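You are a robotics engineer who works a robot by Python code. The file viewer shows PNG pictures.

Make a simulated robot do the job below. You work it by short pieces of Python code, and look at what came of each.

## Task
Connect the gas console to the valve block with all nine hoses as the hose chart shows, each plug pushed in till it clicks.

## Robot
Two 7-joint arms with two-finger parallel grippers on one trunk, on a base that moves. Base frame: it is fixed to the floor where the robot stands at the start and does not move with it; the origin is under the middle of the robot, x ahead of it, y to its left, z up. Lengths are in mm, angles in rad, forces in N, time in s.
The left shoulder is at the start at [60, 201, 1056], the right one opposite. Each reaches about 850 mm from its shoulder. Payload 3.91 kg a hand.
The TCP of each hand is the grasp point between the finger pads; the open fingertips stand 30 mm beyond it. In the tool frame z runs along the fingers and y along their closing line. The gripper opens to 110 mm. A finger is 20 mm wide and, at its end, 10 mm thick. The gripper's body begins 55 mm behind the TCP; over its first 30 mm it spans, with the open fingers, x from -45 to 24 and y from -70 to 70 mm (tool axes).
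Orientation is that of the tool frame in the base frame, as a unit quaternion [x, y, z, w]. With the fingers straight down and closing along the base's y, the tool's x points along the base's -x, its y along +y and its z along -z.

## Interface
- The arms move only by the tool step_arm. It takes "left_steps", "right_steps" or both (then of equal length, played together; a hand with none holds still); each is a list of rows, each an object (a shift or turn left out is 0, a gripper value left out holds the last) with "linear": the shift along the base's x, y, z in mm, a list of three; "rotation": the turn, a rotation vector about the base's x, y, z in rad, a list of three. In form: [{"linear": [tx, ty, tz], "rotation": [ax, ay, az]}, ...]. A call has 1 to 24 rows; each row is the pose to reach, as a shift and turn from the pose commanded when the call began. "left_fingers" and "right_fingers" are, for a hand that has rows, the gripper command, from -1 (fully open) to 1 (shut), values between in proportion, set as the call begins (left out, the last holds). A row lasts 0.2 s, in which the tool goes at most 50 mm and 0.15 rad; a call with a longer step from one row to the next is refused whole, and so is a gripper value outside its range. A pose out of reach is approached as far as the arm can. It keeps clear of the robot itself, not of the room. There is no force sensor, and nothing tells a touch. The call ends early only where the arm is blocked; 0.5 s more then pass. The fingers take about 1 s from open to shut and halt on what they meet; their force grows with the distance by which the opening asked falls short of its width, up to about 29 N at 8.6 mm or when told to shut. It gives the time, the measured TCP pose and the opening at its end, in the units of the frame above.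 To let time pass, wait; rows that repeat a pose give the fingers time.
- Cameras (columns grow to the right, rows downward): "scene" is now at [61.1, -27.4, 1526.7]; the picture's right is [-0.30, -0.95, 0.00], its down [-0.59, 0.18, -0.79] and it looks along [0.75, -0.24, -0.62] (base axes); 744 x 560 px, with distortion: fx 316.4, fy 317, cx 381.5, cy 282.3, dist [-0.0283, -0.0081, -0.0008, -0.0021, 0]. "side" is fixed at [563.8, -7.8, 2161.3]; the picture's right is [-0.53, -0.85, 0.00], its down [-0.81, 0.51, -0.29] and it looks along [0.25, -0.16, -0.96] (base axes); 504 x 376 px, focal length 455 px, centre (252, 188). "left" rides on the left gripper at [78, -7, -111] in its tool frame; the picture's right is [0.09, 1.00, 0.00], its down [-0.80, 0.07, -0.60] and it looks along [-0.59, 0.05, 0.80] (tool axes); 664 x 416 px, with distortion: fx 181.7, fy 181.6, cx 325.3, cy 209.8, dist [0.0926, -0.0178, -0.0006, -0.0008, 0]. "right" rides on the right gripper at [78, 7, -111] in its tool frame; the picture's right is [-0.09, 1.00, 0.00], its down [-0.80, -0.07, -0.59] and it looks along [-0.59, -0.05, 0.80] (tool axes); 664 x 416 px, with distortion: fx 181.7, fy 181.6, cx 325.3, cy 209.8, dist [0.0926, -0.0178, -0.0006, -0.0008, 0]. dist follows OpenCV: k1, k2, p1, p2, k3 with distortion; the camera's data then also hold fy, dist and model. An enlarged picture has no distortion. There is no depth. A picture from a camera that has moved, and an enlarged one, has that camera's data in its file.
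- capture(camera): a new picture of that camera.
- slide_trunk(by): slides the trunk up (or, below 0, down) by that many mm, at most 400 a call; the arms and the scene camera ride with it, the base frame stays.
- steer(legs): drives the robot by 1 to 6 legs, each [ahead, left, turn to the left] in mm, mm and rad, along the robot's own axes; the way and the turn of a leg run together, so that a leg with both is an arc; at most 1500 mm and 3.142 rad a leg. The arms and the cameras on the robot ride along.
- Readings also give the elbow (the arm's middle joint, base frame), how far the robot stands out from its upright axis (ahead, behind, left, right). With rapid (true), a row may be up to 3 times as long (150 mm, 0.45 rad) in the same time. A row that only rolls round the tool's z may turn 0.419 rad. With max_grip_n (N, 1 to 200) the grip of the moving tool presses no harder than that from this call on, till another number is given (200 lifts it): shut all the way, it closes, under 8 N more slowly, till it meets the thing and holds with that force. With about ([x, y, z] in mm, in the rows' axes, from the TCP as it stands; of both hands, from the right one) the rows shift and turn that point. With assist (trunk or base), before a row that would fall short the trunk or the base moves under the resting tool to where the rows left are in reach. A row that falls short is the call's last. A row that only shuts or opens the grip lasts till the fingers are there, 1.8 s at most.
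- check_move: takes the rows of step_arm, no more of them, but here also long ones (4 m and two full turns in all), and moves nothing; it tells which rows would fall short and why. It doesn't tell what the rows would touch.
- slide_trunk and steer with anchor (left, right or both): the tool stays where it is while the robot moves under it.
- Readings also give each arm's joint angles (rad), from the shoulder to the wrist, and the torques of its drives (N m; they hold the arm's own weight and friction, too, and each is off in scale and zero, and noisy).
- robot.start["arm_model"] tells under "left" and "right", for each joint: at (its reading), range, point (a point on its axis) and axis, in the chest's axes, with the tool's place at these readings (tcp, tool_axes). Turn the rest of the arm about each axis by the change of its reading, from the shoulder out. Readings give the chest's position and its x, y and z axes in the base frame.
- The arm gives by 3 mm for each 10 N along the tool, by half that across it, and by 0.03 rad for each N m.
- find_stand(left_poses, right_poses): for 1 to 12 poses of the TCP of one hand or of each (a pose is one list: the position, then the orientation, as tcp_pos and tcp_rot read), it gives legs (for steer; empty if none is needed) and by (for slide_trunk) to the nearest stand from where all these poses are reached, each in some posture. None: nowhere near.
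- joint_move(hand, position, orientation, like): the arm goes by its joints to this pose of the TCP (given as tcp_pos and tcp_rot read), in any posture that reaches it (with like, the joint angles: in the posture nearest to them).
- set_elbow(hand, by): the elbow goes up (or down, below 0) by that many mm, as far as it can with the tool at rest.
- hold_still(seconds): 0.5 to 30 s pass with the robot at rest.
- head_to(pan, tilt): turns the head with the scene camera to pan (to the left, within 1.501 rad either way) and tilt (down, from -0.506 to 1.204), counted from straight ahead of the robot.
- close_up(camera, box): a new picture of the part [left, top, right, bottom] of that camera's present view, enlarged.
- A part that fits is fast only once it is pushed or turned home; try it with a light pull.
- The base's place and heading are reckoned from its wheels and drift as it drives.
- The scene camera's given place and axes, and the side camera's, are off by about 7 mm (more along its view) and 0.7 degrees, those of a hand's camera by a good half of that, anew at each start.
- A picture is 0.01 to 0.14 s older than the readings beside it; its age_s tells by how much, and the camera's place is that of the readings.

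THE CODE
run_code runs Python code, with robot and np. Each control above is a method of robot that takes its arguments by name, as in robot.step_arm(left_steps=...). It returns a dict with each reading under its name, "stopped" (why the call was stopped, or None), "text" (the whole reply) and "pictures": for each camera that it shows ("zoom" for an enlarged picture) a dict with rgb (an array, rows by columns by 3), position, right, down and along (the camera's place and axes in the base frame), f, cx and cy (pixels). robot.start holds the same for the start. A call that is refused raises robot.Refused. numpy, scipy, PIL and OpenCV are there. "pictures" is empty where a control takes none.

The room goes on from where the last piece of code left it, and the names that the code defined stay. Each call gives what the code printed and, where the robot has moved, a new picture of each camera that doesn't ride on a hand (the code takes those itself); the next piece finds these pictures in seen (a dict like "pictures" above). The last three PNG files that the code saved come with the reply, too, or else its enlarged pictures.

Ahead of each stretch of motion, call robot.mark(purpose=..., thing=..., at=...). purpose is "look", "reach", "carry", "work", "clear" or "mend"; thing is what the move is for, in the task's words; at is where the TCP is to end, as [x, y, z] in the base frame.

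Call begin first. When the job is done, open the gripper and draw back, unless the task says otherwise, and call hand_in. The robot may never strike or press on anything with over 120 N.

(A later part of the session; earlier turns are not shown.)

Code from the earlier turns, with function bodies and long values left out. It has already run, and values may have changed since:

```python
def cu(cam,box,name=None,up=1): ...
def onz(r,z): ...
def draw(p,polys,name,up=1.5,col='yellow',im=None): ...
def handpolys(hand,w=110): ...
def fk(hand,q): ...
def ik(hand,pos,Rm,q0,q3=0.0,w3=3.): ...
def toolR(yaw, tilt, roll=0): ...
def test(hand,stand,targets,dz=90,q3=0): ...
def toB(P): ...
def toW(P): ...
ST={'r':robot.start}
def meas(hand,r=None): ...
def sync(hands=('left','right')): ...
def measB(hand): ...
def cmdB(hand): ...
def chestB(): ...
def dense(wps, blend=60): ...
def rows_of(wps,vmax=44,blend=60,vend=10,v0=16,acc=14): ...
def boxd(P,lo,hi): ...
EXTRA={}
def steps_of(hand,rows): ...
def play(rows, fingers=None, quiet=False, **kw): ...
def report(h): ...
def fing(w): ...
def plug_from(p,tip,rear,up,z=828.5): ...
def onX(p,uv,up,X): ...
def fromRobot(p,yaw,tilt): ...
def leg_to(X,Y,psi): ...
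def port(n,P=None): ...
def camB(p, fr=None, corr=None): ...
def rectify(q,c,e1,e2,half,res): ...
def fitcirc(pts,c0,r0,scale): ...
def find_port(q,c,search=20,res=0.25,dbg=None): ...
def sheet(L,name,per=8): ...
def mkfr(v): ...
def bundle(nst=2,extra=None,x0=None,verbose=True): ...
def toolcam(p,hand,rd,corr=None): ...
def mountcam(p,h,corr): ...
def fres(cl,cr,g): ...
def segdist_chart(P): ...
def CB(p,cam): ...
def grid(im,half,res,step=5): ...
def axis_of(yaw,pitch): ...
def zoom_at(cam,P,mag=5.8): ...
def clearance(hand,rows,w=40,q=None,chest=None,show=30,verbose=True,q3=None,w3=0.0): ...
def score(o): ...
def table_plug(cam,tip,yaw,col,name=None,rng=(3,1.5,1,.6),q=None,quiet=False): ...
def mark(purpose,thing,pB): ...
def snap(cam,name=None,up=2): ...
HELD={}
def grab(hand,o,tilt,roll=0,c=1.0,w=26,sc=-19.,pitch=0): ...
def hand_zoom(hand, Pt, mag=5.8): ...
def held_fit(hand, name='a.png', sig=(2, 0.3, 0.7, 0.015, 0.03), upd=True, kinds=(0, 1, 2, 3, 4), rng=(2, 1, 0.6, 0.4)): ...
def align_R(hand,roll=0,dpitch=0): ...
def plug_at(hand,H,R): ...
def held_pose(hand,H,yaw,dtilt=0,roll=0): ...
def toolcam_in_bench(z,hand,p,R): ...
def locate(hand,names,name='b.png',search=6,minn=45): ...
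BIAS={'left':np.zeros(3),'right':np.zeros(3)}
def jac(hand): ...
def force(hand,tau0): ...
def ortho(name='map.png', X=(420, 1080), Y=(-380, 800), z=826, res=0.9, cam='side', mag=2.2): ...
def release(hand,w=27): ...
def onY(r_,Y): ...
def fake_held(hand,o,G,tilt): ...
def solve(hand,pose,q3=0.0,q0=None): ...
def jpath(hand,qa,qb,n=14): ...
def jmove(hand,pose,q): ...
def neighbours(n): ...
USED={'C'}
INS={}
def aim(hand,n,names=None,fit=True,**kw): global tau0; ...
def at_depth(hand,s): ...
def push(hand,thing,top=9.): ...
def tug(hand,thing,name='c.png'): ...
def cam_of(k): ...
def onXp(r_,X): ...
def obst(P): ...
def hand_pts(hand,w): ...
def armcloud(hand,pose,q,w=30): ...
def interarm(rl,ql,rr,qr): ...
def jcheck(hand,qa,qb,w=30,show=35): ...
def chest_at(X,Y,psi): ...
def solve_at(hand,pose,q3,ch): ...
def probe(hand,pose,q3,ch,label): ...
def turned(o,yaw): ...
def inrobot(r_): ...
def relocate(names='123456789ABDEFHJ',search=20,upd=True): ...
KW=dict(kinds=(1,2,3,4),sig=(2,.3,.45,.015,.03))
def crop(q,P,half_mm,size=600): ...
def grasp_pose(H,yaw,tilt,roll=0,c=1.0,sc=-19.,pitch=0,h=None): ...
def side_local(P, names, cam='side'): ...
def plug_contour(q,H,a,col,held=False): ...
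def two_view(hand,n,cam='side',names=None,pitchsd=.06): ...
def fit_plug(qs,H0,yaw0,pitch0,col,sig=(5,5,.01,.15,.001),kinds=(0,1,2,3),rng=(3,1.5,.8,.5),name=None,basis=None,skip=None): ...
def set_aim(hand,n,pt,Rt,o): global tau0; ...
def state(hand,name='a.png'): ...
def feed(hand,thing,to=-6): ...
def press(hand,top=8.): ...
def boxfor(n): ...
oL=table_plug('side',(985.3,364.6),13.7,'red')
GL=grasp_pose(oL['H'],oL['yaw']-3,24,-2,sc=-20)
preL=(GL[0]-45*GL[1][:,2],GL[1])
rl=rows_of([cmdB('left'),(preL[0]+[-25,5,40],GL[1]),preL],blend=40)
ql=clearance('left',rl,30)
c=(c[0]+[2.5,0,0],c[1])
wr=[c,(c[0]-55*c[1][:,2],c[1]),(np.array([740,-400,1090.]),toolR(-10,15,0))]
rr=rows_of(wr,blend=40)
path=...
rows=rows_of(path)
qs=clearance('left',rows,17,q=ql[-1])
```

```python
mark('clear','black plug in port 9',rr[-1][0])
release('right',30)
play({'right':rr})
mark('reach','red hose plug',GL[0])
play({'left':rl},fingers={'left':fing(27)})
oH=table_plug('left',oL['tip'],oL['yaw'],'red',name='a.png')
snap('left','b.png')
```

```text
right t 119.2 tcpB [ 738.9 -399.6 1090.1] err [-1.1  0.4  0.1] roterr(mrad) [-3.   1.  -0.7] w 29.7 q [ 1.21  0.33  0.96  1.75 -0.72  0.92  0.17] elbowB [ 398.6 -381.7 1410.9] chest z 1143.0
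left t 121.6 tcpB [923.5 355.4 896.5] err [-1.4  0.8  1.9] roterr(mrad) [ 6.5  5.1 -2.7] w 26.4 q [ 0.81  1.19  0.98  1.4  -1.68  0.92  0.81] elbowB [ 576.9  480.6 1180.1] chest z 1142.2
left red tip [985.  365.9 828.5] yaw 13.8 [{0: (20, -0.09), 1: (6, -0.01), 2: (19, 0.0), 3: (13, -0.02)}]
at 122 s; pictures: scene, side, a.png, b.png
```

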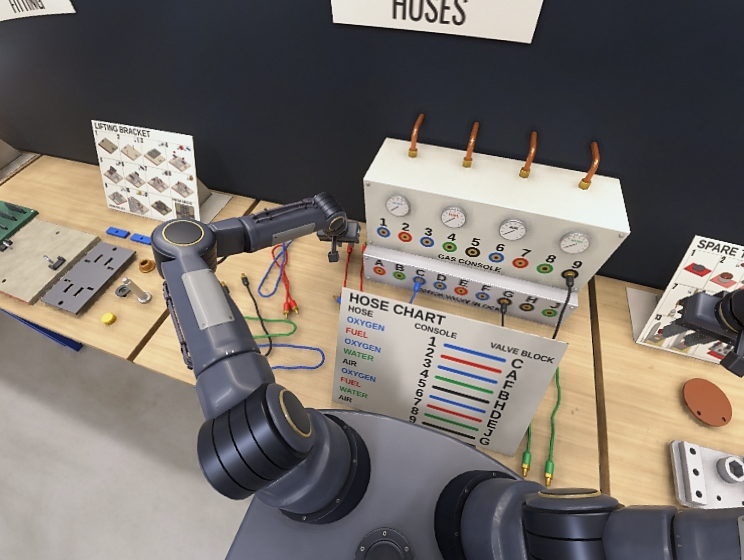

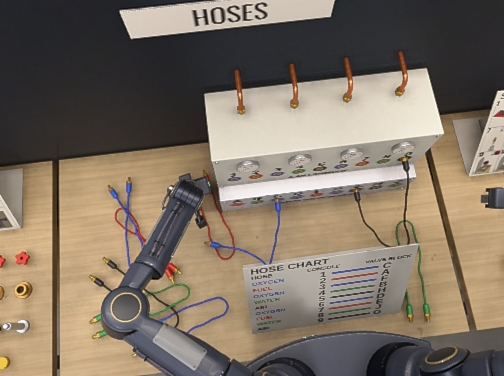

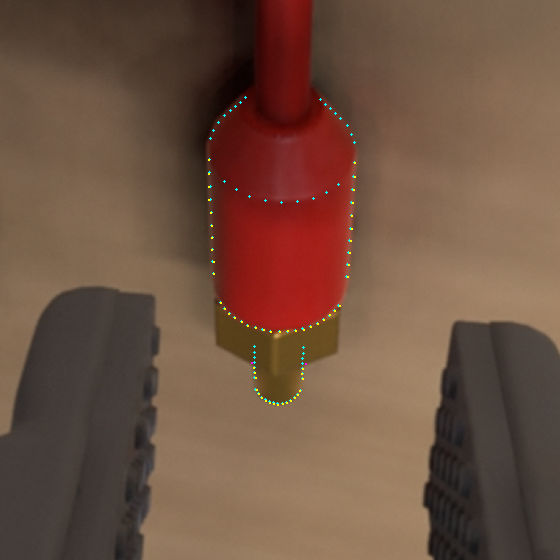

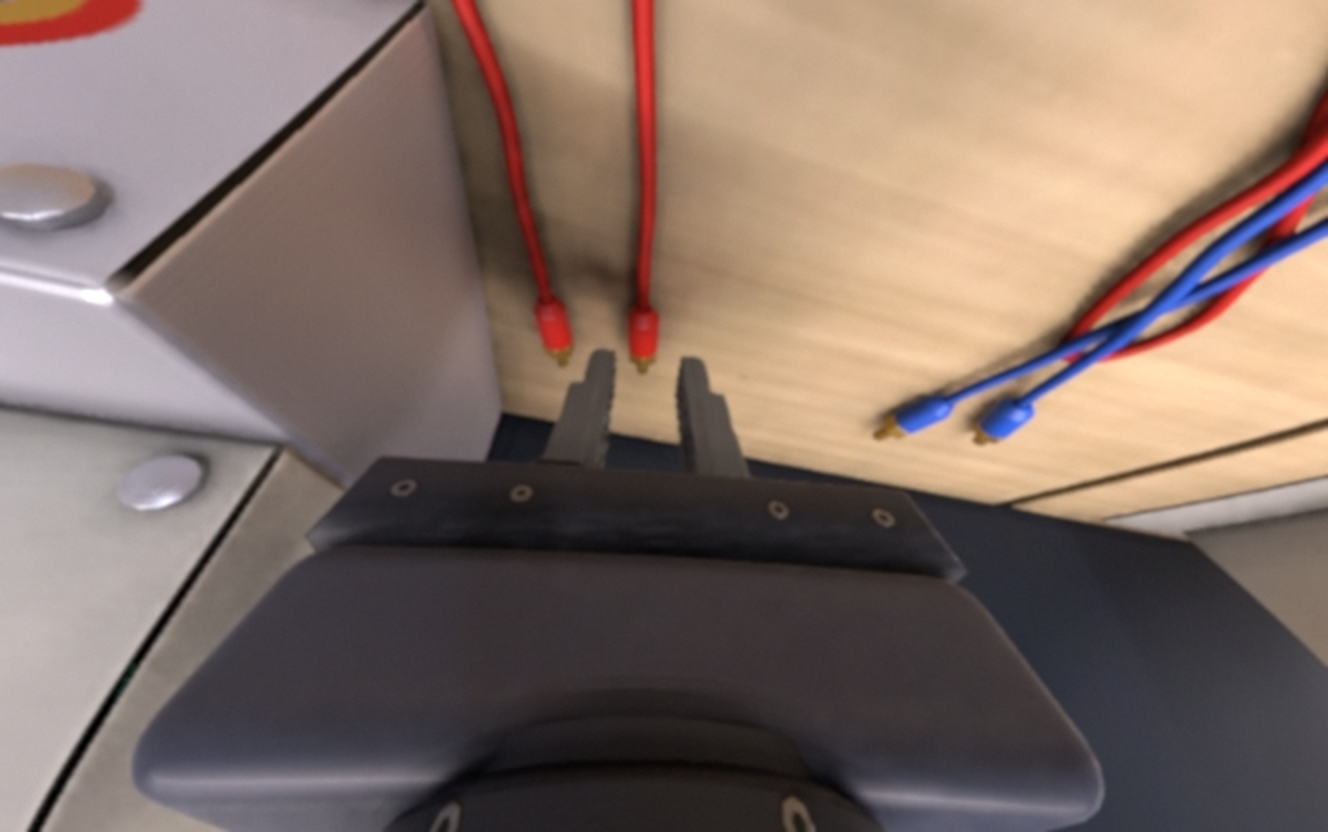

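```python
grab('left',turned(oH,oH['yaw']-3),24,-2,sc=-20)
w=ST['r']['left_grip_width']
if 15<w<17.5:
    c=cmdB('left')
    path=[c,(c[0]+[-5,20,60],c[1]),held_pose('left',[940,420,1050],10,5),held_pose('left',[910,380,1280],8,10)]
    rows=rows_of(path); clearance('left',rows,17)
    mark('carry','red hose to port 7',port('7')-[52,0,-25])
    play({'left':rows})
    held_fit('left','a.png')
    ortho('map.png',X=(500,1080),Y=(0,700),res=0.8)
```

```text
down err [-0.4 -0.5 -0.5]
left t 123.8 tcpB [942.4 356.6 853.2] err [-0.7 -0.3 -0.3] roterr(mrad) [ 4.2  4.4 -1.6] w 15.1 q [ 0.77  1.29  0.94  1.27 -1.7   0.88  0.77] elbowB [ 593.9  470.7 1151. ] chest z 1140.6
13 rows; {'fing-table': (16, 0), 'body-console': (23, 0), 'body-valve': (23, 0)} | q_end [ 0.82  0.59  1.43  1.19 -1.2   1.4   0.44] elbow [ 487.4  451.5 1358.1] min|q6| 0.89 max dq 0.08
left t 126.9 tcpB [ 878.8  375.6 1301.1] err [1.3 0.2 1.5] roterr(mrad) [ 4.5  1.7 -4.7] w 15.1 q [ 0.82  0.58  1.43  1.2  -1.19  1.4   0.43] elbowB [ 484.8  449.6 1363.7] chest z 1142.1
held: dH [ 0.8 -0.  -0.1] dtip [ 0.8 -0.1  0.3] yaw -0.1 pitch 1.6 [{0: (13, 0.11), 1: (1, -0.26), 2: (19, 0.0), 3: (13, -0.02), 4: (7, -0.03)}]
at 128 s; pictures: scene, side, a.png, map.png
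```

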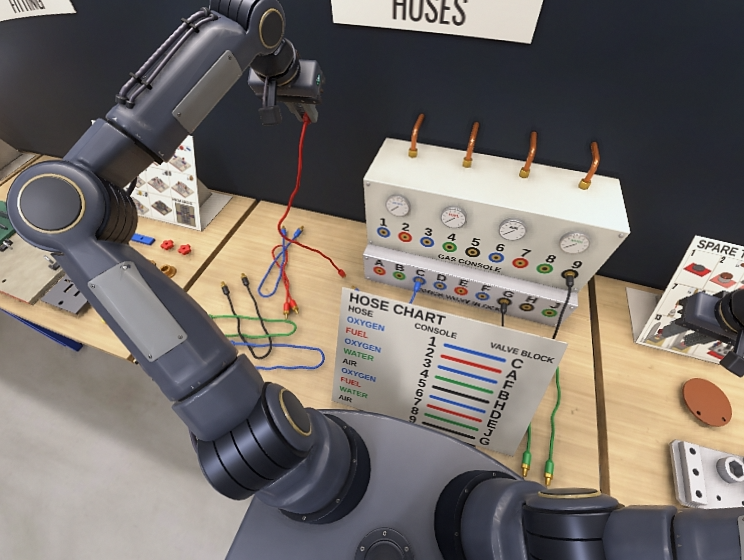

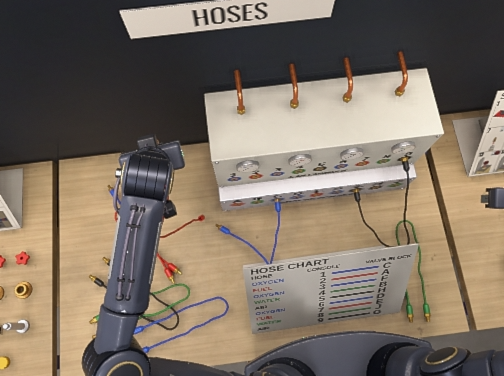

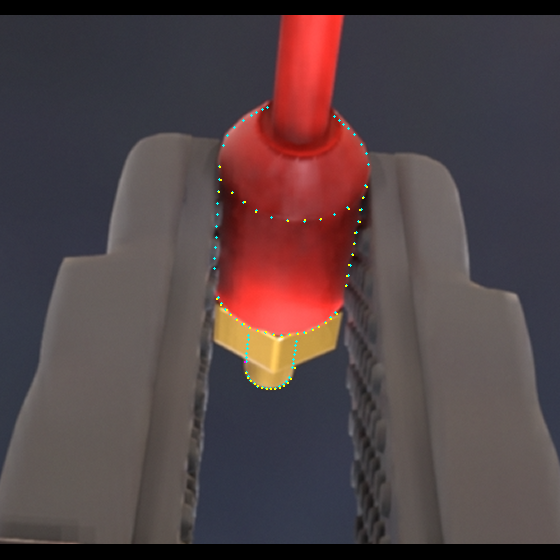

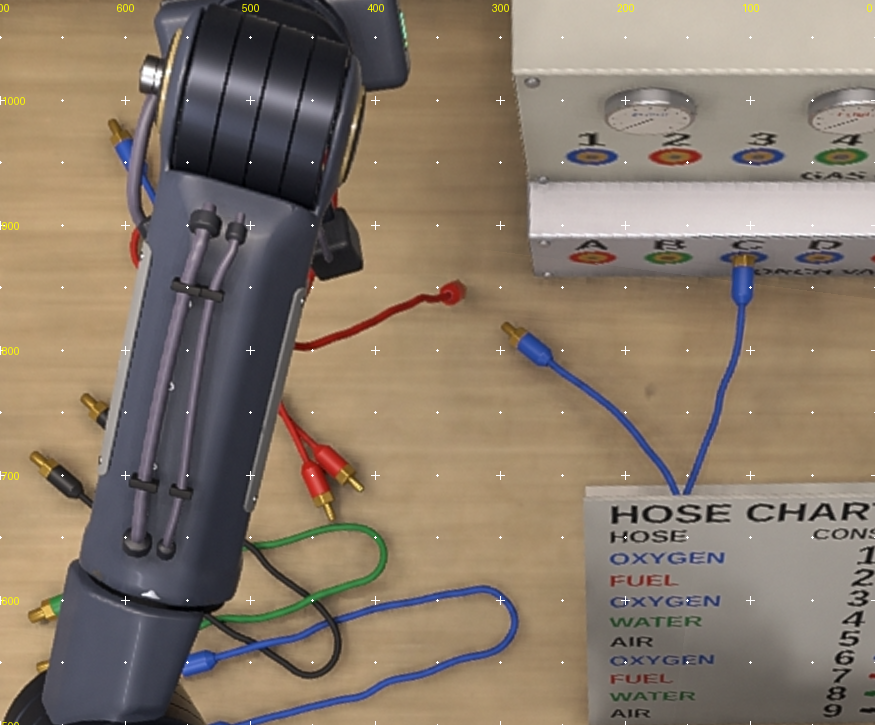

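```python
a=CB(cu('scene',[290,220,390,295],'a.png'),'scene'); b=CB(cu('side',[160,190,240,250],'b.png'),'side')
path=[cmdB('left'),held_pose('left',[885,300,1385],3,12),held_pose('left',[875,110,1385],0,12),held_pose('left',[875,85,1290],0,10),held_pose('left',[870,10,1200],0,6)]
rows=rows_of(path,vmax=36); qs=clearance('left',rows,17); print(qs[::3].round(2))
```

```text
16 rows; {} | q_end [-0.03  0.86  1.15  1.37 -1.4   1.51  1.15] elbow [ 615.3  294.1 1352. ] min|q6| 1.42 max dq 0.11
[[ 0.8  0.6  1.4  1.2 -1.2  1.4  0.4]
 [ 0.6  0.5  1.4  1.1 -1.2  1.6  0.4]
 [ 0.3  0.6  1.3  1.1 -1.2  1.6  0.6]
 [ 0.1  0.6  1.3  1.1 -1.3  1.6  0.8]
 [ 0.1  0.8  1.2  1.3 -1.4  1.5  1. ]
 [-0.   0.9  1.1  1.4 -1.4  1.5  1.1]]
at 128 s; pictures: a.png, b.png
```

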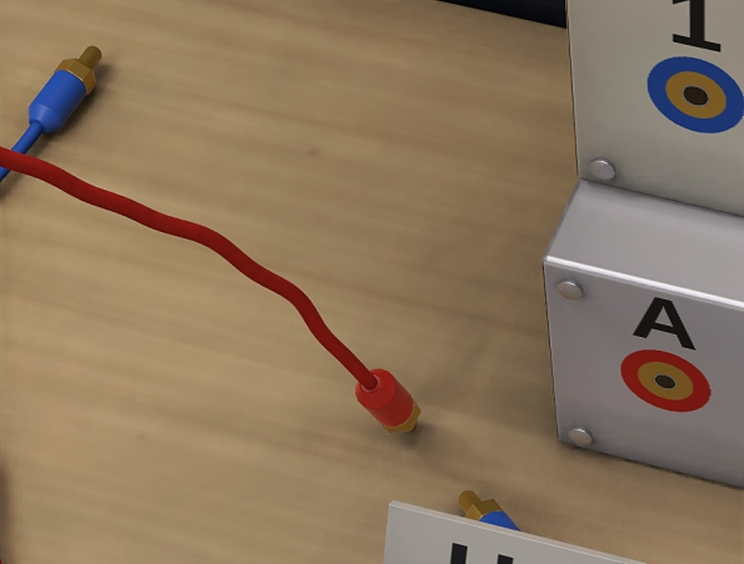

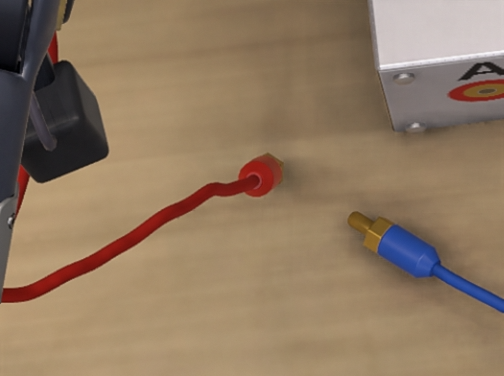

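```python
path=[cmdB('left'),held_pose('left',[885,330,1385],3,12),held_pose('left',[872,85,1385],0,12),held_pose('left',[872,65,1290],0,10),held_pose('left',[875,-10,1200],0,6)]
rows=rows_of(path,vmax=34); qs=clearance('left',rows,17)
play({'left':rows})
a=CB(cu('side',[230,150,400,277],'b.png'),'side'); snap('left','a.png',1.5)
```

```text
18 rows; {} | q_end [-0.09  0.9   1.13  1.31 -1.42  1.53  1.15] elbow [ 623.   274.5 1348. ] min|q6| 1.42 max dq 0.11
left t 132.8 tcpB [ 843.2   -9.5 1222.4] err [0.3 0.4 0.5] roterr(mrad) [ 0.3 -4.5 -0.7] w 15.1 q [-0.09  0.89  1.13  1.33 -1.41  1.51  1.16] elbowB [ 622.5  277.5 1354.8] chest z 1144.3
at 133 s; pictures: scene, side, b.png, a.png
```

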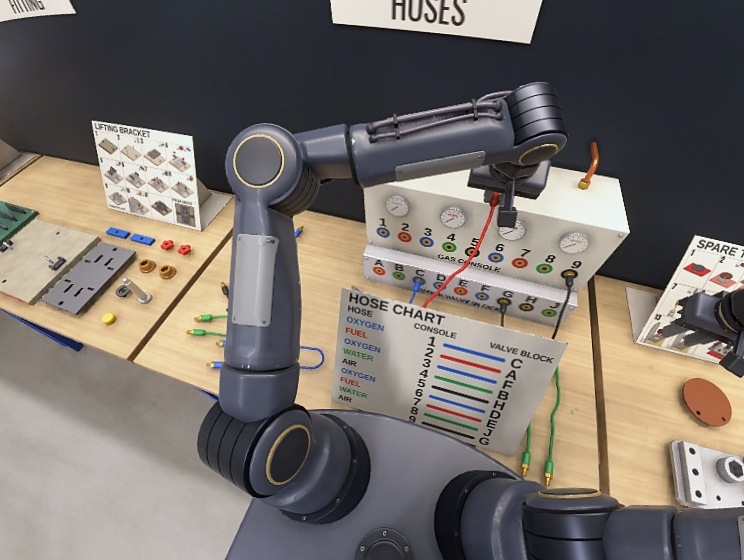

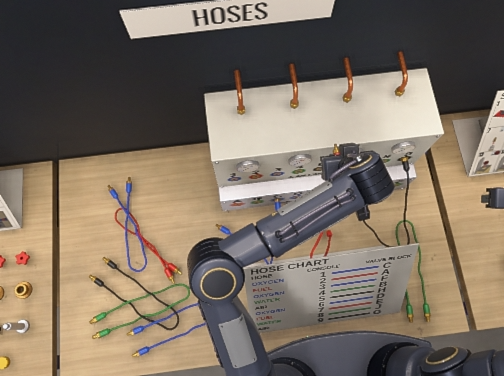

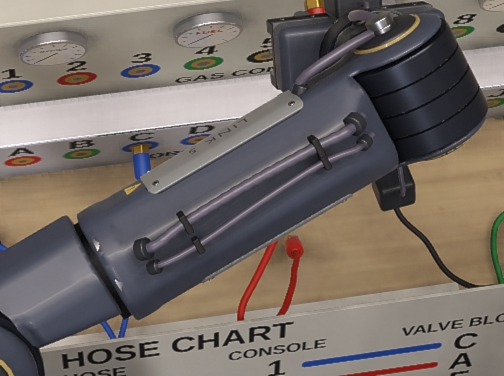

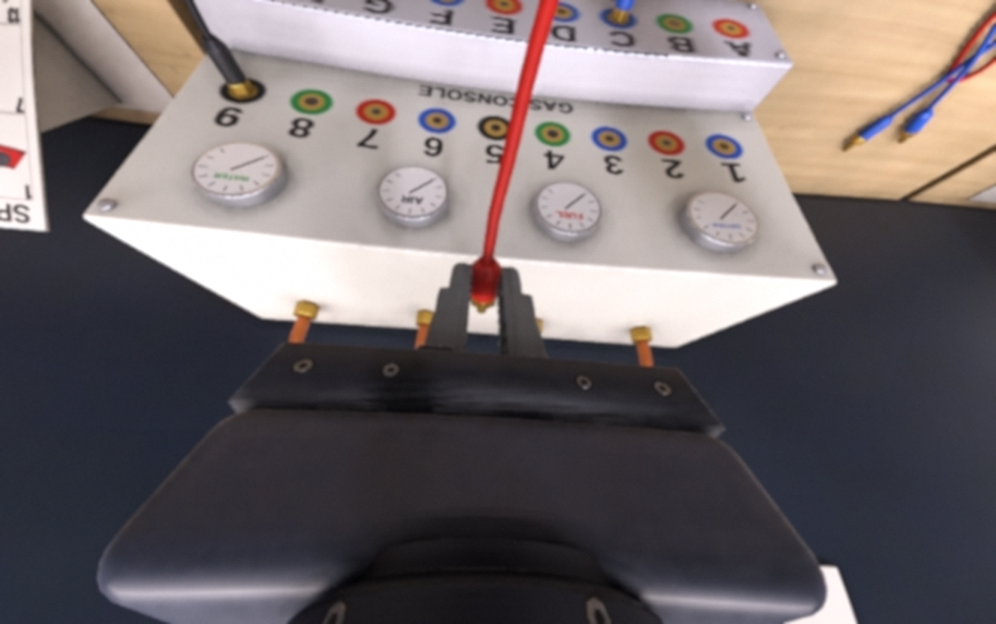

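```python
ortho('map.png',X=(620,920),Y=(-250,250),res=0.5,mag=4)
snap('right','a.png',1.5)
```

```text
at 133 s; pictures: map.png, a.png
```

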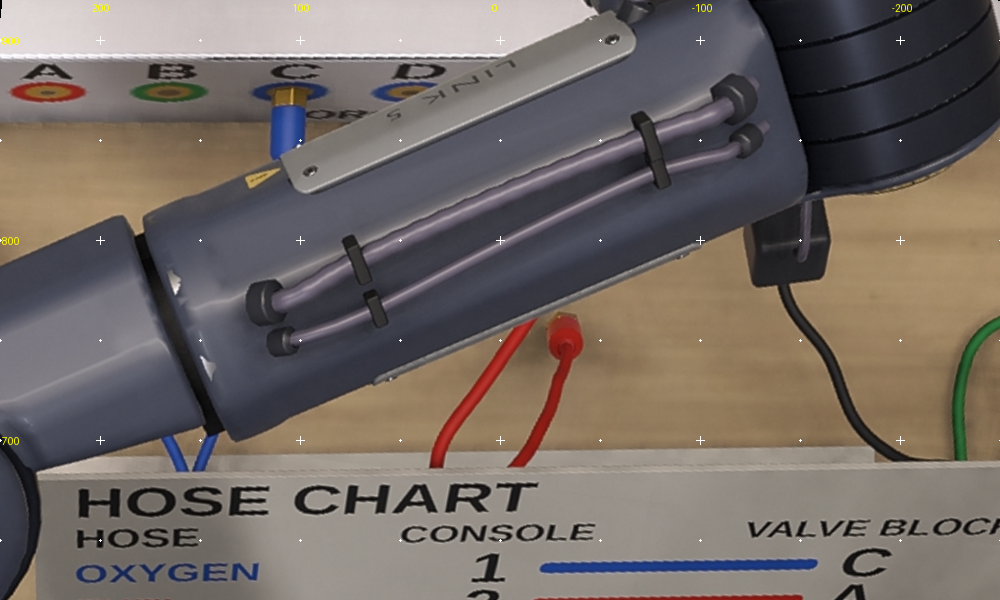

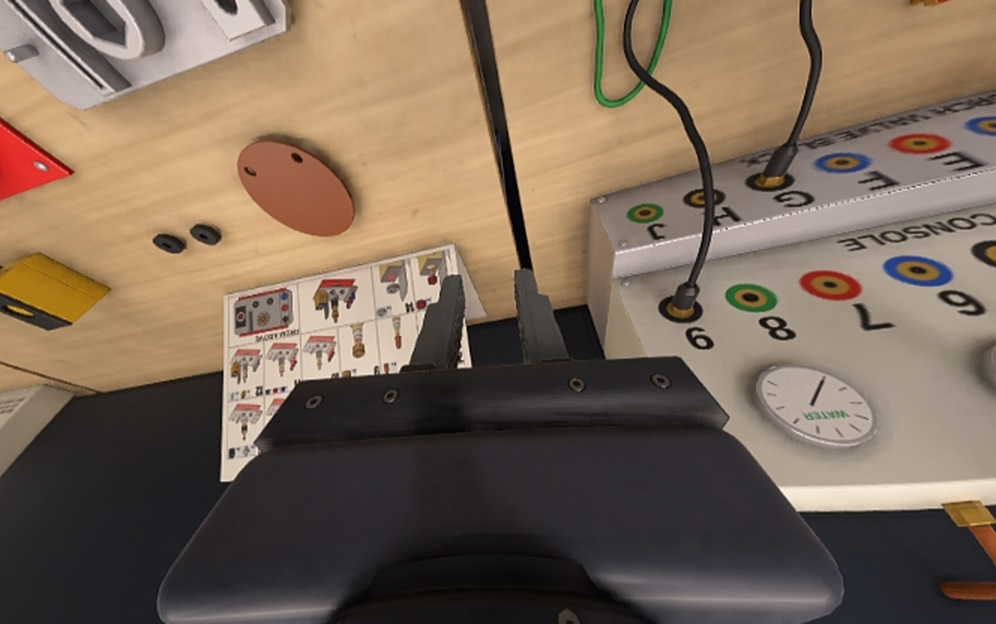

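```python
pre=plug_at('left',port('7')-[24,0,0]-BIAS['left'],align_R('left',5))
path=[cmdB('left'),held_pose('left',[868,-125,1165],0,3,3),held_pose('left',[862,-130,1050],0,0,5),pre]
rows=rows_of(path,vmax=32,vend=6); qs=clearance('left',rows,17)
play({'left':rows})
ortho('map.png',X=(620,920),Y=(-300,200),res=0.5,mag=4)
snap('right','b.png',1.5)
```

```text
11 rows; {'body-gauge': (23, 10)} | q_end [-0.32  1.36  0.91  1.1  -1.56  1.42  1.29] elbow [ 672.2  153.1 1247.2] min|q6| 1.42 max dq 0.08
left t 135.4 tcpB [ 846.9 -123.6 1021.3] err [-0.2  0.7  1.1] roterr(mrad) [ 6.4  2.4 -5.1] w 15.1 q [-0.32  1.35  0.92  1.11 -1.55  1.42  1.29] elbowB [ 675.   156.6 1250.7] chest z 1143.9
at 135 s; pictures: scene, side, map.png, b.png
```

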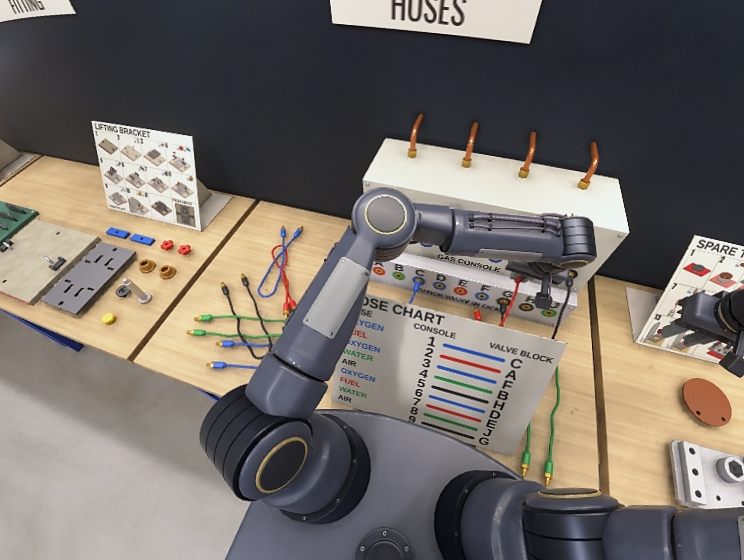

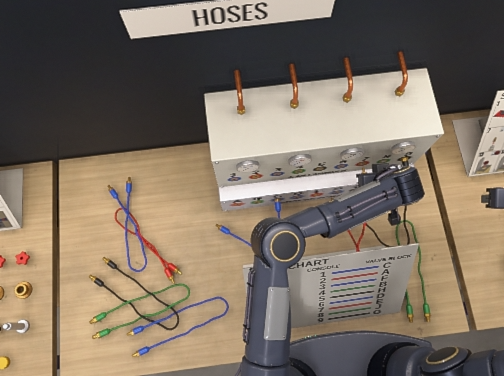

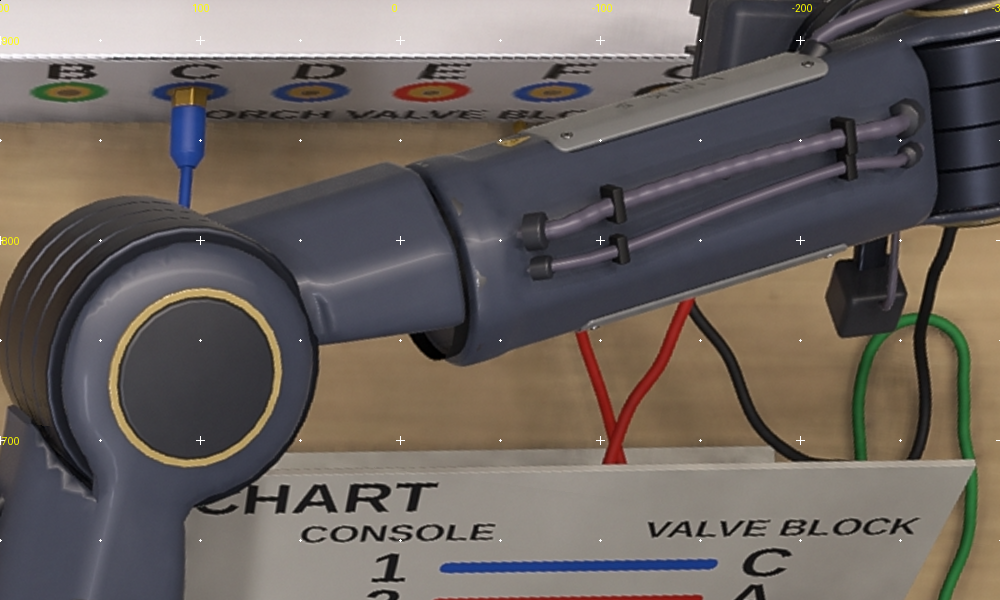

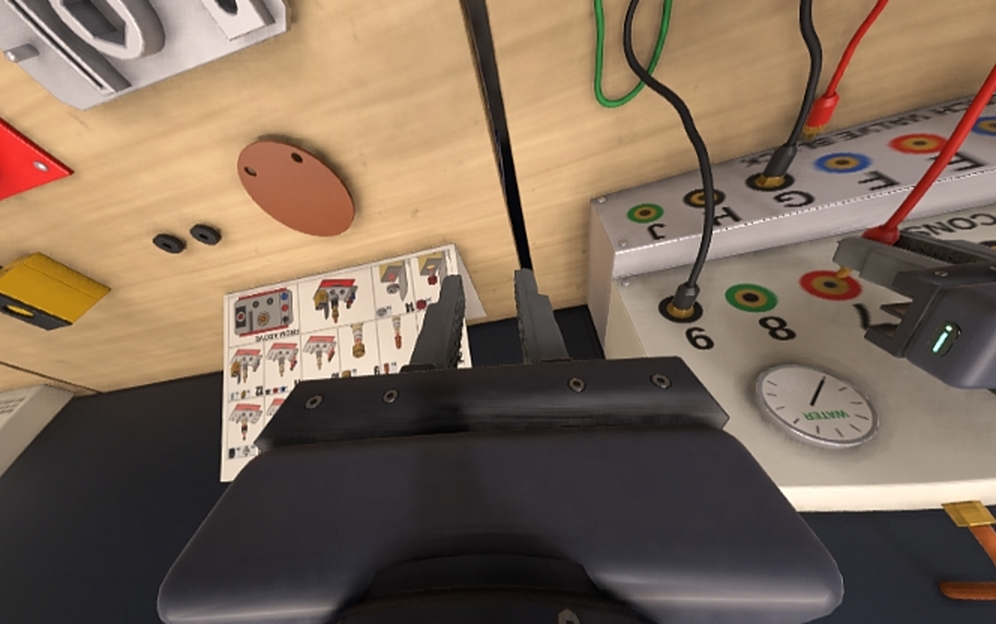

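```python
aim('left','7')
```

```text
held: dH [ 0.8 -0.1 -0.1] dtip [ 0.8 -0.1  0.4] yaw -0.1 pitch 2.0 [{0: (11, 0.04), 1: (2, -0.25), 2: (19, 0.01), 3: (13, -0.03), 4: (7, 0.07)}]
locate [('3', 144, 0.3), ('4', 144, 0.2), ('5', 144, 0.2), ('6', 133, 0.1), ('7', 72, 1.4), ('8', 144, 0.4), ('D', 144, 0.2), ('E', 144, 0.3), ('F', 144, 0.4), ('G', 114, 0.6), ('H', 144, 0.4), ('J', 144, 0.2), ('9', 102, 0.6)] true-cmd [-2.2  0.5  0.8  6.3  4.5 -7.7] sd [0.1 0.1 0.1 0.5 1.  0.6]
tip-port [-12.2   0.2   0.8] axis [1.0, -0.007, 0.002]
at 135 s; pictures: a.png, b.png
```

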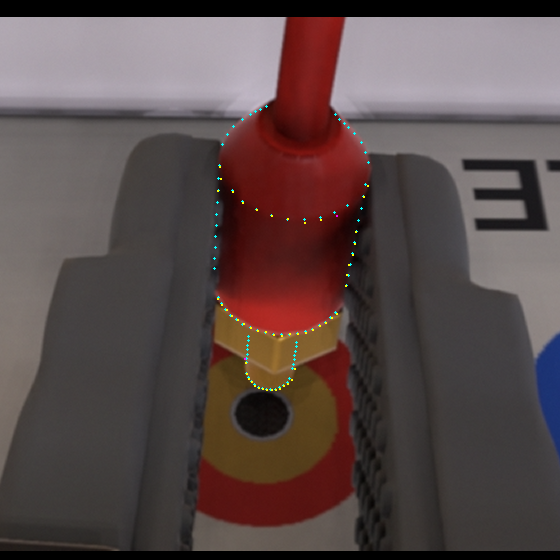

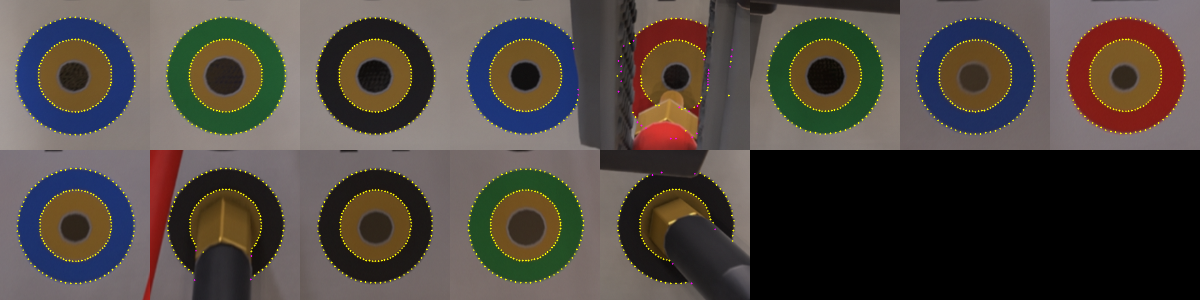

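```python
q2=side_local(port('7')+[-15,0,0],['6','7','8'],'right')
I=INS['left']; tipw=port('7')+I['tip']; Hh=tipw-14*I['ax']
o=fit_plug(q2,Hh,np.arctan2(I['ax'][1],I['ax'][0]),np.arcsin(I['ax'][2]),'red',sig=(.01,.01,.01,.0001,.0001),kinds=(0,1,2,3,4),rng=(.6,),name='a.png')
print(o['info'], q2['position'])
```

```text
right local shift px [[0.2, 6.0], [0.2, 6.0]]
[{0: (3, -0.18), 1: (6, -0.15), 3: (4, -0.32), 4: (1, 0.42)}] [ 632.4 -375.2 1176.3]
at 135 s; pictures: a.png
```

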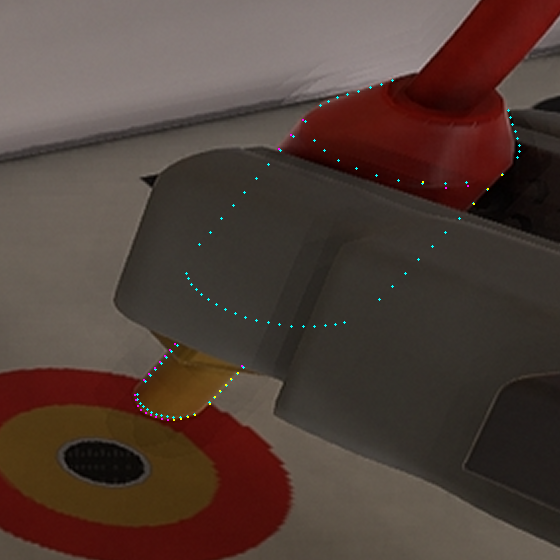

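```python
d=feed('left','red plug into port 7')
```

```text
locate [('3', 144, 0.2), ('4', 144, 0.1), ('5', 144, 0.1), ('6', 144, 0.3), ('8', 144, 0.6), ('D', 144, 0.2), ('E', 144, 0.1), ('F', 144, 0.2), ('G', 114, 0.4), ('H', 144, 0.5), ('J', 144, 0.2), ('9', 112, 0.6)] true-cmd [-3.4  0.4  0.9  7.3  5.4 -5.3] sd [0.1 0.1 0.1 0.5 0.9 0.6]
H-port [-7.1 -0.1  0.1] slip [0.  0.  0.1] pitch 0.2 depth -7.03 [{2: (19, 0.01), 4: (5, -0.01)}] F [ 4.7 -0.1 -1.6] lag 1.1
at 137 s; pictures: scene, side, a.png
```

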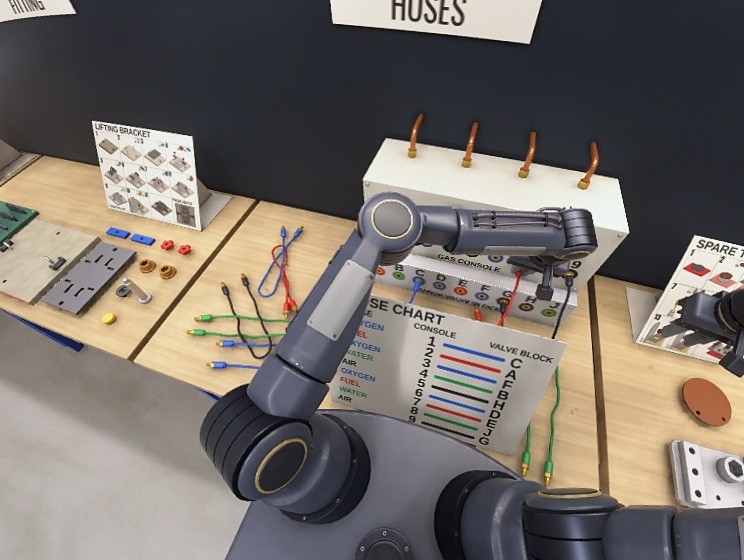

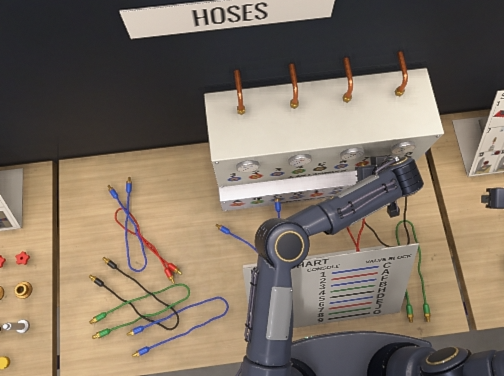

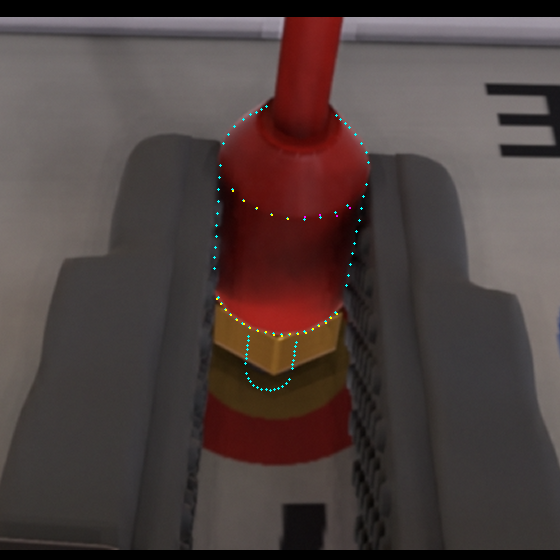

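```python
d=press('left')
if d>-0.8: d2=tug('left','red plug in port 7')
snap('left','a.png',1.5)
```

```text
locate [('3', 129, 0.5), ('4', 138, 0.1), ('5', 144, 0.1), ('6', 144, 0.4), ('8', 136, 1.0), ('9', 108, 0.8)] true-cmd [-10.7   0.3   0.6  12.2  -0.   -4.4] sd [0.1 0.1 0.1 0.6 6.  0.8]
H-port [-0.3 -0.2 -0.1] slip [ 0.2 -0.   0.1] pitch 1.0 depth -0.44 [{2: (19, -0.01), 4: (4, -0.05)}] F [18.7 -1.3  2.5] lag 8.6
err [ 2.2  0.9 -0. ]
locate [('3', 144, 0.2), ('4', 144, 0.1), ('5', 144, 0.1), ('6', 144, 0.3), ('8', 144, 0.7), ('D', 144, 0.2), ('E', 144, 0.2), ('F', 144, 0.2), ('G', 117, 0.3), ('H', 144, 0.5), ('J', 144, 0.0), ('9', 113, 0.6)] true-cmd [ 0.7  0.4  0.9  6.2  0.4 -7.7] sd [0.1 0.1 0.1 0.5 0.9 0.5]
H-port [-0.6 -0.2  0.2] slip [-0.1 -0.1  0. ] pitch -0.1 depth -0.37 [{2: (19, 0.0), 4: (7, -0.0)}] F [-4.8  0.4 -1.1] lag -2.8
at 139 s; pictures: scene, side, b.png, c.png, a.png
```

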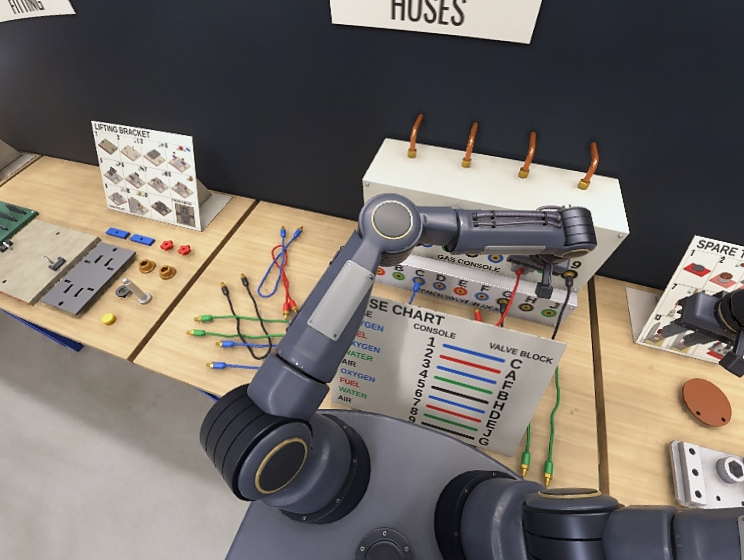

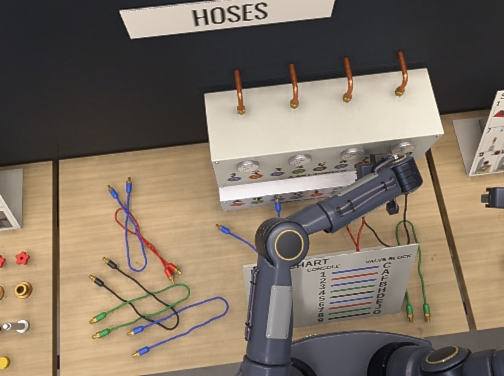

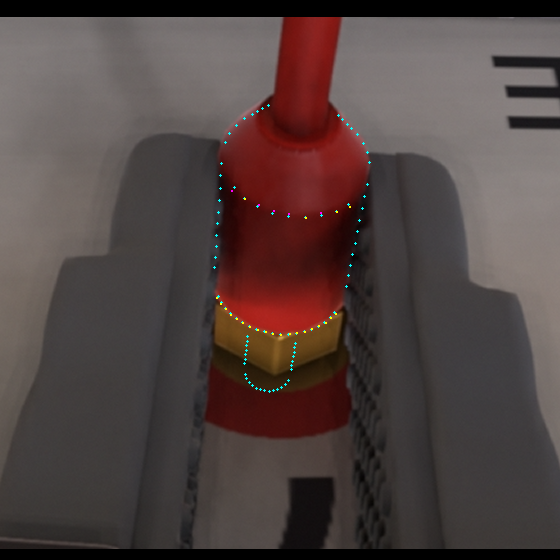

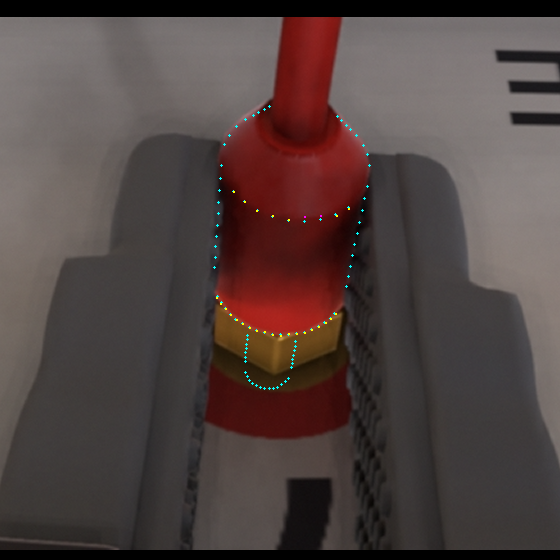

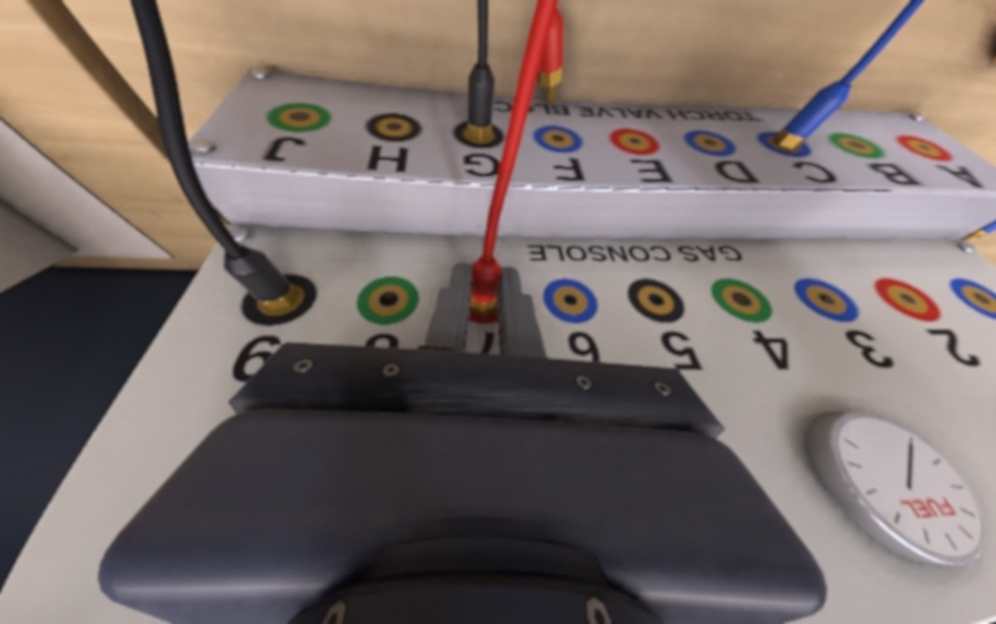

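```python
USED.add('7'); 
oT=table_plug('right',(859,-60),12,'red',name='a.png')
oT2=table_plug('left',oT['tip'],oT['yaw'],'red',name='b.png')
EXTRA['7']=boxfor('7')
c=cmdB('left'); c=(c[0]+[2.5,0,0],c[1])
for tilt,roll in ((14,0),(18,0),(14,-8),(18,-8)):
    G=grasp_pose(oT['H'],oT['yaw'],tilt,roll)
    path=[c,(c[0]-42*c[1][:,2],c[1]),(np.array([835,-40,1045.]),toolR(5,10,-3)),(np.array([815,-30,960.]),toolR(8,10,-5)),(G[0]+[-6,6,50],G[1]),G]
    rows=rows_of(path,blend=30); print(tilt,roll,G[0]); qs=clearance('left',rows,27)
```

```text
right red tip [861.5 -60.3 828.5] yaw 10.6 [{0: (9, 0.02), 1: (8, 0.01), 2: (1, -0.15), 3: (12, -0.0)}]
left red tip [859.3 -59.7 828.5] yaw 18.2 [{0: (11, -0.02), 1: (14, -0.03), 2: (19, 0.02), 3: (13, 0.01)}]
14 0 [823.1 -67.5 852.8]
10 rows; {'fing-console': (12, 0), 'fing-gauge': (28, 1), 'fing-valve': (16, 9), 'fing-table': (1, 9), 'fing-G': (23, 9), 'fing-7': (3, 0), 'body-console': (12, 0), 'body-gauge': (11, 0), 'body-valve': (4, 9), 'body-G': (19, 9), 'body-7': (26, 6), 'upper-chart': (12, 9)} | q_end [-0.08  1.54  0.82  1.28 -1.66  1.19  1.58] elbow [ 696.6  203.9 1164. ] min|q6| 1.19 max dq 0.14
18 0 [821.3 -67.9 852.9]
10 rows; {'fing-console': (12, 0), 'fing-gauge': (28, 1), 'fing-valve': (16, 9), 'fing-table': (1, 9), 'fing-G': (22, 9), 'fing-7': (3, 0), 'body-console': (12, 0), 'body-gauge': (11, 0), 'body-valve': (10, 9), 'body-G': (19, 9), 'cam-gusset': (28, 9), 'fore-chart': (26, 9), 'upper-chart': (16, 9)} | q_end [-0.09  1.53  0.79  1.33 -1.73  1.18  1.67] elbow [ 696.1  201.3 1168.5] min|q6| 1.18 max dq 0.14
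14 -8 [823.1 -63.7 855.6]
10 rows; {'fing-console': (12, 0), 'fing-gauge': (28, 1), 'fing-valve': (15, 9), 'fing-table': (1, 9), 'fing-G': (27, 7), 'fing-7': (3, 0), 'body-console': (12, 0), 'body-gauge': (11, 0), 'body-valve': (6, 9), 'body-G': (29, 9), 'fore-chart': (29, 9), 'upper-chart': (10, 9)} | q_end [ 0.02  1.51  0.85  1.39 -1.72  1.07  1.64] elbow [ 697.1  237.6 1161.8] min|q6| 1.07 max dq 0.14
18 -8 [823.  -63.7 855.7]
10 rows; {'fing-console': (12, 0), 'fing-gauge': (28, 1), 'fing-valve': (14, 9), 'fing-table': (1, 9), 'fing-G': (27, 7), 'fing-7': (3, 0), 'body-console': (12, 0), 'body-gauge': (11, 0), 'body-valve': (10, 9), 'body-G': (29, 9), 'fore-chart': (25, 9), 'upper-chart': (14, 9)} | q_end [ 0.01  1.5   0.82  1.43 -1.8   1.07  1.73] elbow [ 696.9  234.4 1166. ] min|q6| 1.07 max dq 0.16
at 139 s; pictures: a.png, b.png
```

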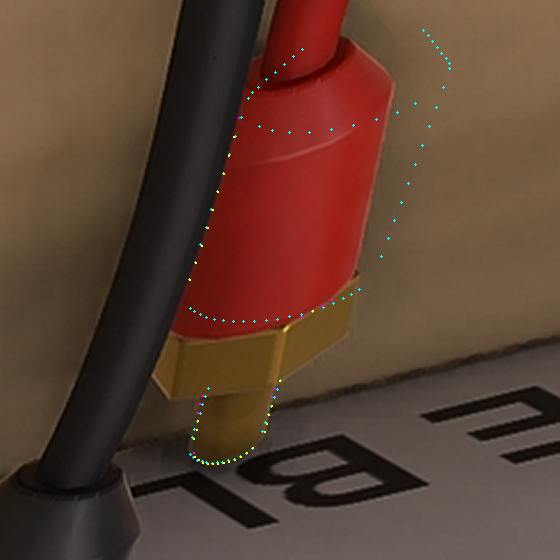

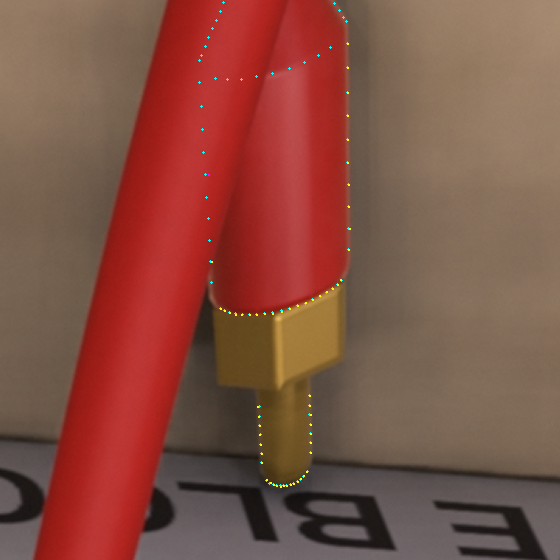

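```python
oT=oT2
for tilt,roll,yaw in ((20,0,13),(22,0,13),(22,-4,13),(24,-4,13)):
    o=turned(oT,yaw); G=grasp_pose(o['H'],o['yaw'],tilt,roll,sc=-20)
    path=[c,(c[0]-42*c[1][:,2],c[1]),(np.array([835,-35,1045.]),toolR(5,10,-3)),(np.array([815,-30,960.]),toolR(8,10,-5)),(G[0]+[-6,6,50],G[1]),G]
    rows=rows_of(path,blend=30); print(tilt,roll,G[0]); qs=clearance('left',rows[2:],27)
    fake_held('left',o,G,tilt); P=plug_at('left',port('E')-[24,0,0],align_R('left',0)); P2=(P[0]+[24,0,0],P[1])
    clearance('left',rows_of([G,(G[0]+[-14,10,25],G[1]),P,P2]),16,q=qs[-1])
```

```text
20 0 [818.3 -72.2 852.9]
8 rows; {'fing-valve': (17, 7), 'fing-table': (1, 7), 'fing-G': (18, 7), 'fing-7': (25, 0), 'body-console': (26, 0), 'body-gauge': (14, 0), 'body-valve': (15, 7), 'body-G': (20, 7), 'cam-gusset': (19, 7), 'fore-chart': (22, 7), 'upper-chart': (17, 7)} | q_end [-0.11  1.53  0.78  1.34 -1.76  1.2   1.75] elbow [ 695.3  192.8 1170.2] min|q6| 1.20 max dq 0.17
6 rows; {'fing-valve': (9, 5), 'fing-table': (11, 0), 'fing-G': (28, 0), 'body-valve': (20, 0), 'cam-gusset': (18, 0), 'fore-chart': (23, 0), 'upper-chart': (24, 0)} | q_end [ 0.08  1.33  0.83  1.55 -1.72  1.13  1.46] elbow [ 687.4  274.8 1211. ] min|q6| 1.13 max dq 0.10
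22 0 [817.8 -72.4 852.9]
8 rows; {'fing-valve': (17, 7), 'fing-table': (1, 7), 'fing-G': (18, 7), 'fing-7': (26, 0), 'body-console': (26, 0), 'body-gauge': (14, 0), 'body-valve': (18, 7), 'body-G': (21, 7), 'cam-gusset': (14, 7), 'fore-chart': (19, 7), 'upper-chart': (19, 7)} | q_end [-0.12  1.53  0.77  1.36 -1.8   1.2   1.79] elbow [ 695.   190.6 1171.6] min|q6| 1.20 max dq 0.18
6 rows; {'fing-valve': (9, 5), 'fing-table': (11, 0), 'fing-G': (28, 0), 'body-valve': (23, 0), 'cam-gusset': (14, 0), 'fore-chart': (18, 1), 'upper-chart': (26, 0)} | q_end [ 0.07  1.33  0.81  1.57 -1.77  1.12  1.51] elbow [ 686.9  274.1 1213.9] min|q6| 1.12 max dq 0.10
22 -4 [818.9 -70.2 854.3]
8 rows; {'fing-valve': (15, 7), 'fing-table': (1, 7), 'fing-G': (22, 7), 'fing-7': (26, 0), 'body-console': (26, 0), 'body-gauge': (14, 0), 'body-valve': (18, 7), 'body-G': (25, 7), 'cam-gusset': (18, 7), 'fore-chart': (19, 7), 'upper-chart': (18, 7)} | q_end [-0.08  1.52  0.78  1.41 -1.84  1.15  1.83] elbow [ 696.3  206.9 1170.9] min|q6| 1.15 max dq 0.20
6 rows; {'fing-valve': (7, 5), 'fing-table': (12, 0), 'body-valve': (23, 0), 'cam-gusset': (16, 0), 'fore-chart': (18, 1), 'upper-chart': (25, 0)} | q_end [ 0.07  1.33  0.82  1.57 -1.76  1.12  1.5 ] elbow [ 686.9  274.5 1213.6] min|q6| 1.12 max dq 0.11
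24 -4 [818.6 -70.3 854.2]
8 rows; {'fing-valve': (15, 7), 'fing-table': (1, 7), 'fing-G': (22, 7), 'fing-7': (26, 0), 'body-console': (26, 0), 'body-gauge': (14, 0), 'body-valve': (20, 7), 'body-G': (25, 7), 'cam-gusset': (14, 7), 'fore-chart': (15, 7), 'upper-chart': (19, 7)} | q_end [-0.08  1.52  0.77  1.43 -1.88  1.15  1.87] elbow [ 696.1  204.3 1171.9] min|q6| 1.15 max dq 0.20
6 rows; {'fing-valve': (7, 5), 'fing-table': (12, 0), 'body-valve': (26, 0), 'cam-gusset': (12, 0), 'fore-chart': (12, 1), 'upper-chart': (26, 0)} | q_end [ 0.07  1.32  0.8   1.59 -1.81  1.11  1.55] elbow [ 686.5  273.6 1216.3] min|q6| 1.11 max dq 0.11
at 139 s; pictures: none, as the robot has not moved
```

```python
o=turned(oT,13); G=grasp_pose(o['H'],o['yaw'],20,-4,sc=-20)
preG=(G[0]+[-8,6,38],G[1])
path=[c,(c[0]-40*c[1][:,2]+[-5,0,0],c[1]),(np.array([830,-35,1045.]),toolR(5,10,-3)),(np.array([815,-35,960.]),toolR(8,11,-5)),preG]
rows=rows_of(path,blend=30,vmax=38); qs=clearance('left',rows,27)
mark('clear','red plug in port 7',path[1][0]); release('left',27)
mark('reach','red hose second plug',G[0])
play({'left':rows})
oH=table_plug('left',oT['tip'],oT['yaw'],'red',name='a.png'); snap('left','b.png',1.5)
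```

```text
10 rows; {'fing-console': (14, 0), 'fing-valve': (24, 9), 'fing-G': (26, 9), 'fing-7': (3, 0), 'body-console': (14, 0), 'body-gauge': (11, 0), 'cam-gusset': (26, 9), 'fore-chart': (29, 9)} | q_end [-0.06  1.43  0.83  1.47 -1.75  1.19  1.79] elbow [ 694.   221.2 1195.3] min|q6| 1.19 max dq 0.14
left t 141.9 tcpB [810.7 -63.4 893.6] err [-0.4  0.8  1.2] roterr(mrad) [ 0.1  4.6 -5.1] w 27.4 q [-0.07  1.42  0.82  1.47 -1.74  1.18  1.79] elbowB [ 692.   222.1 1201.7] chest z 1143.8
left red tip [859.  -59.7 828.5] yaw 18.6 [{0: (19, -0.16), 1: (7, -0.19), 2: (19, -0.01), 3: (13, 0.03)}]
at 142 s; pictures: scene, side, a.png, b.png
```

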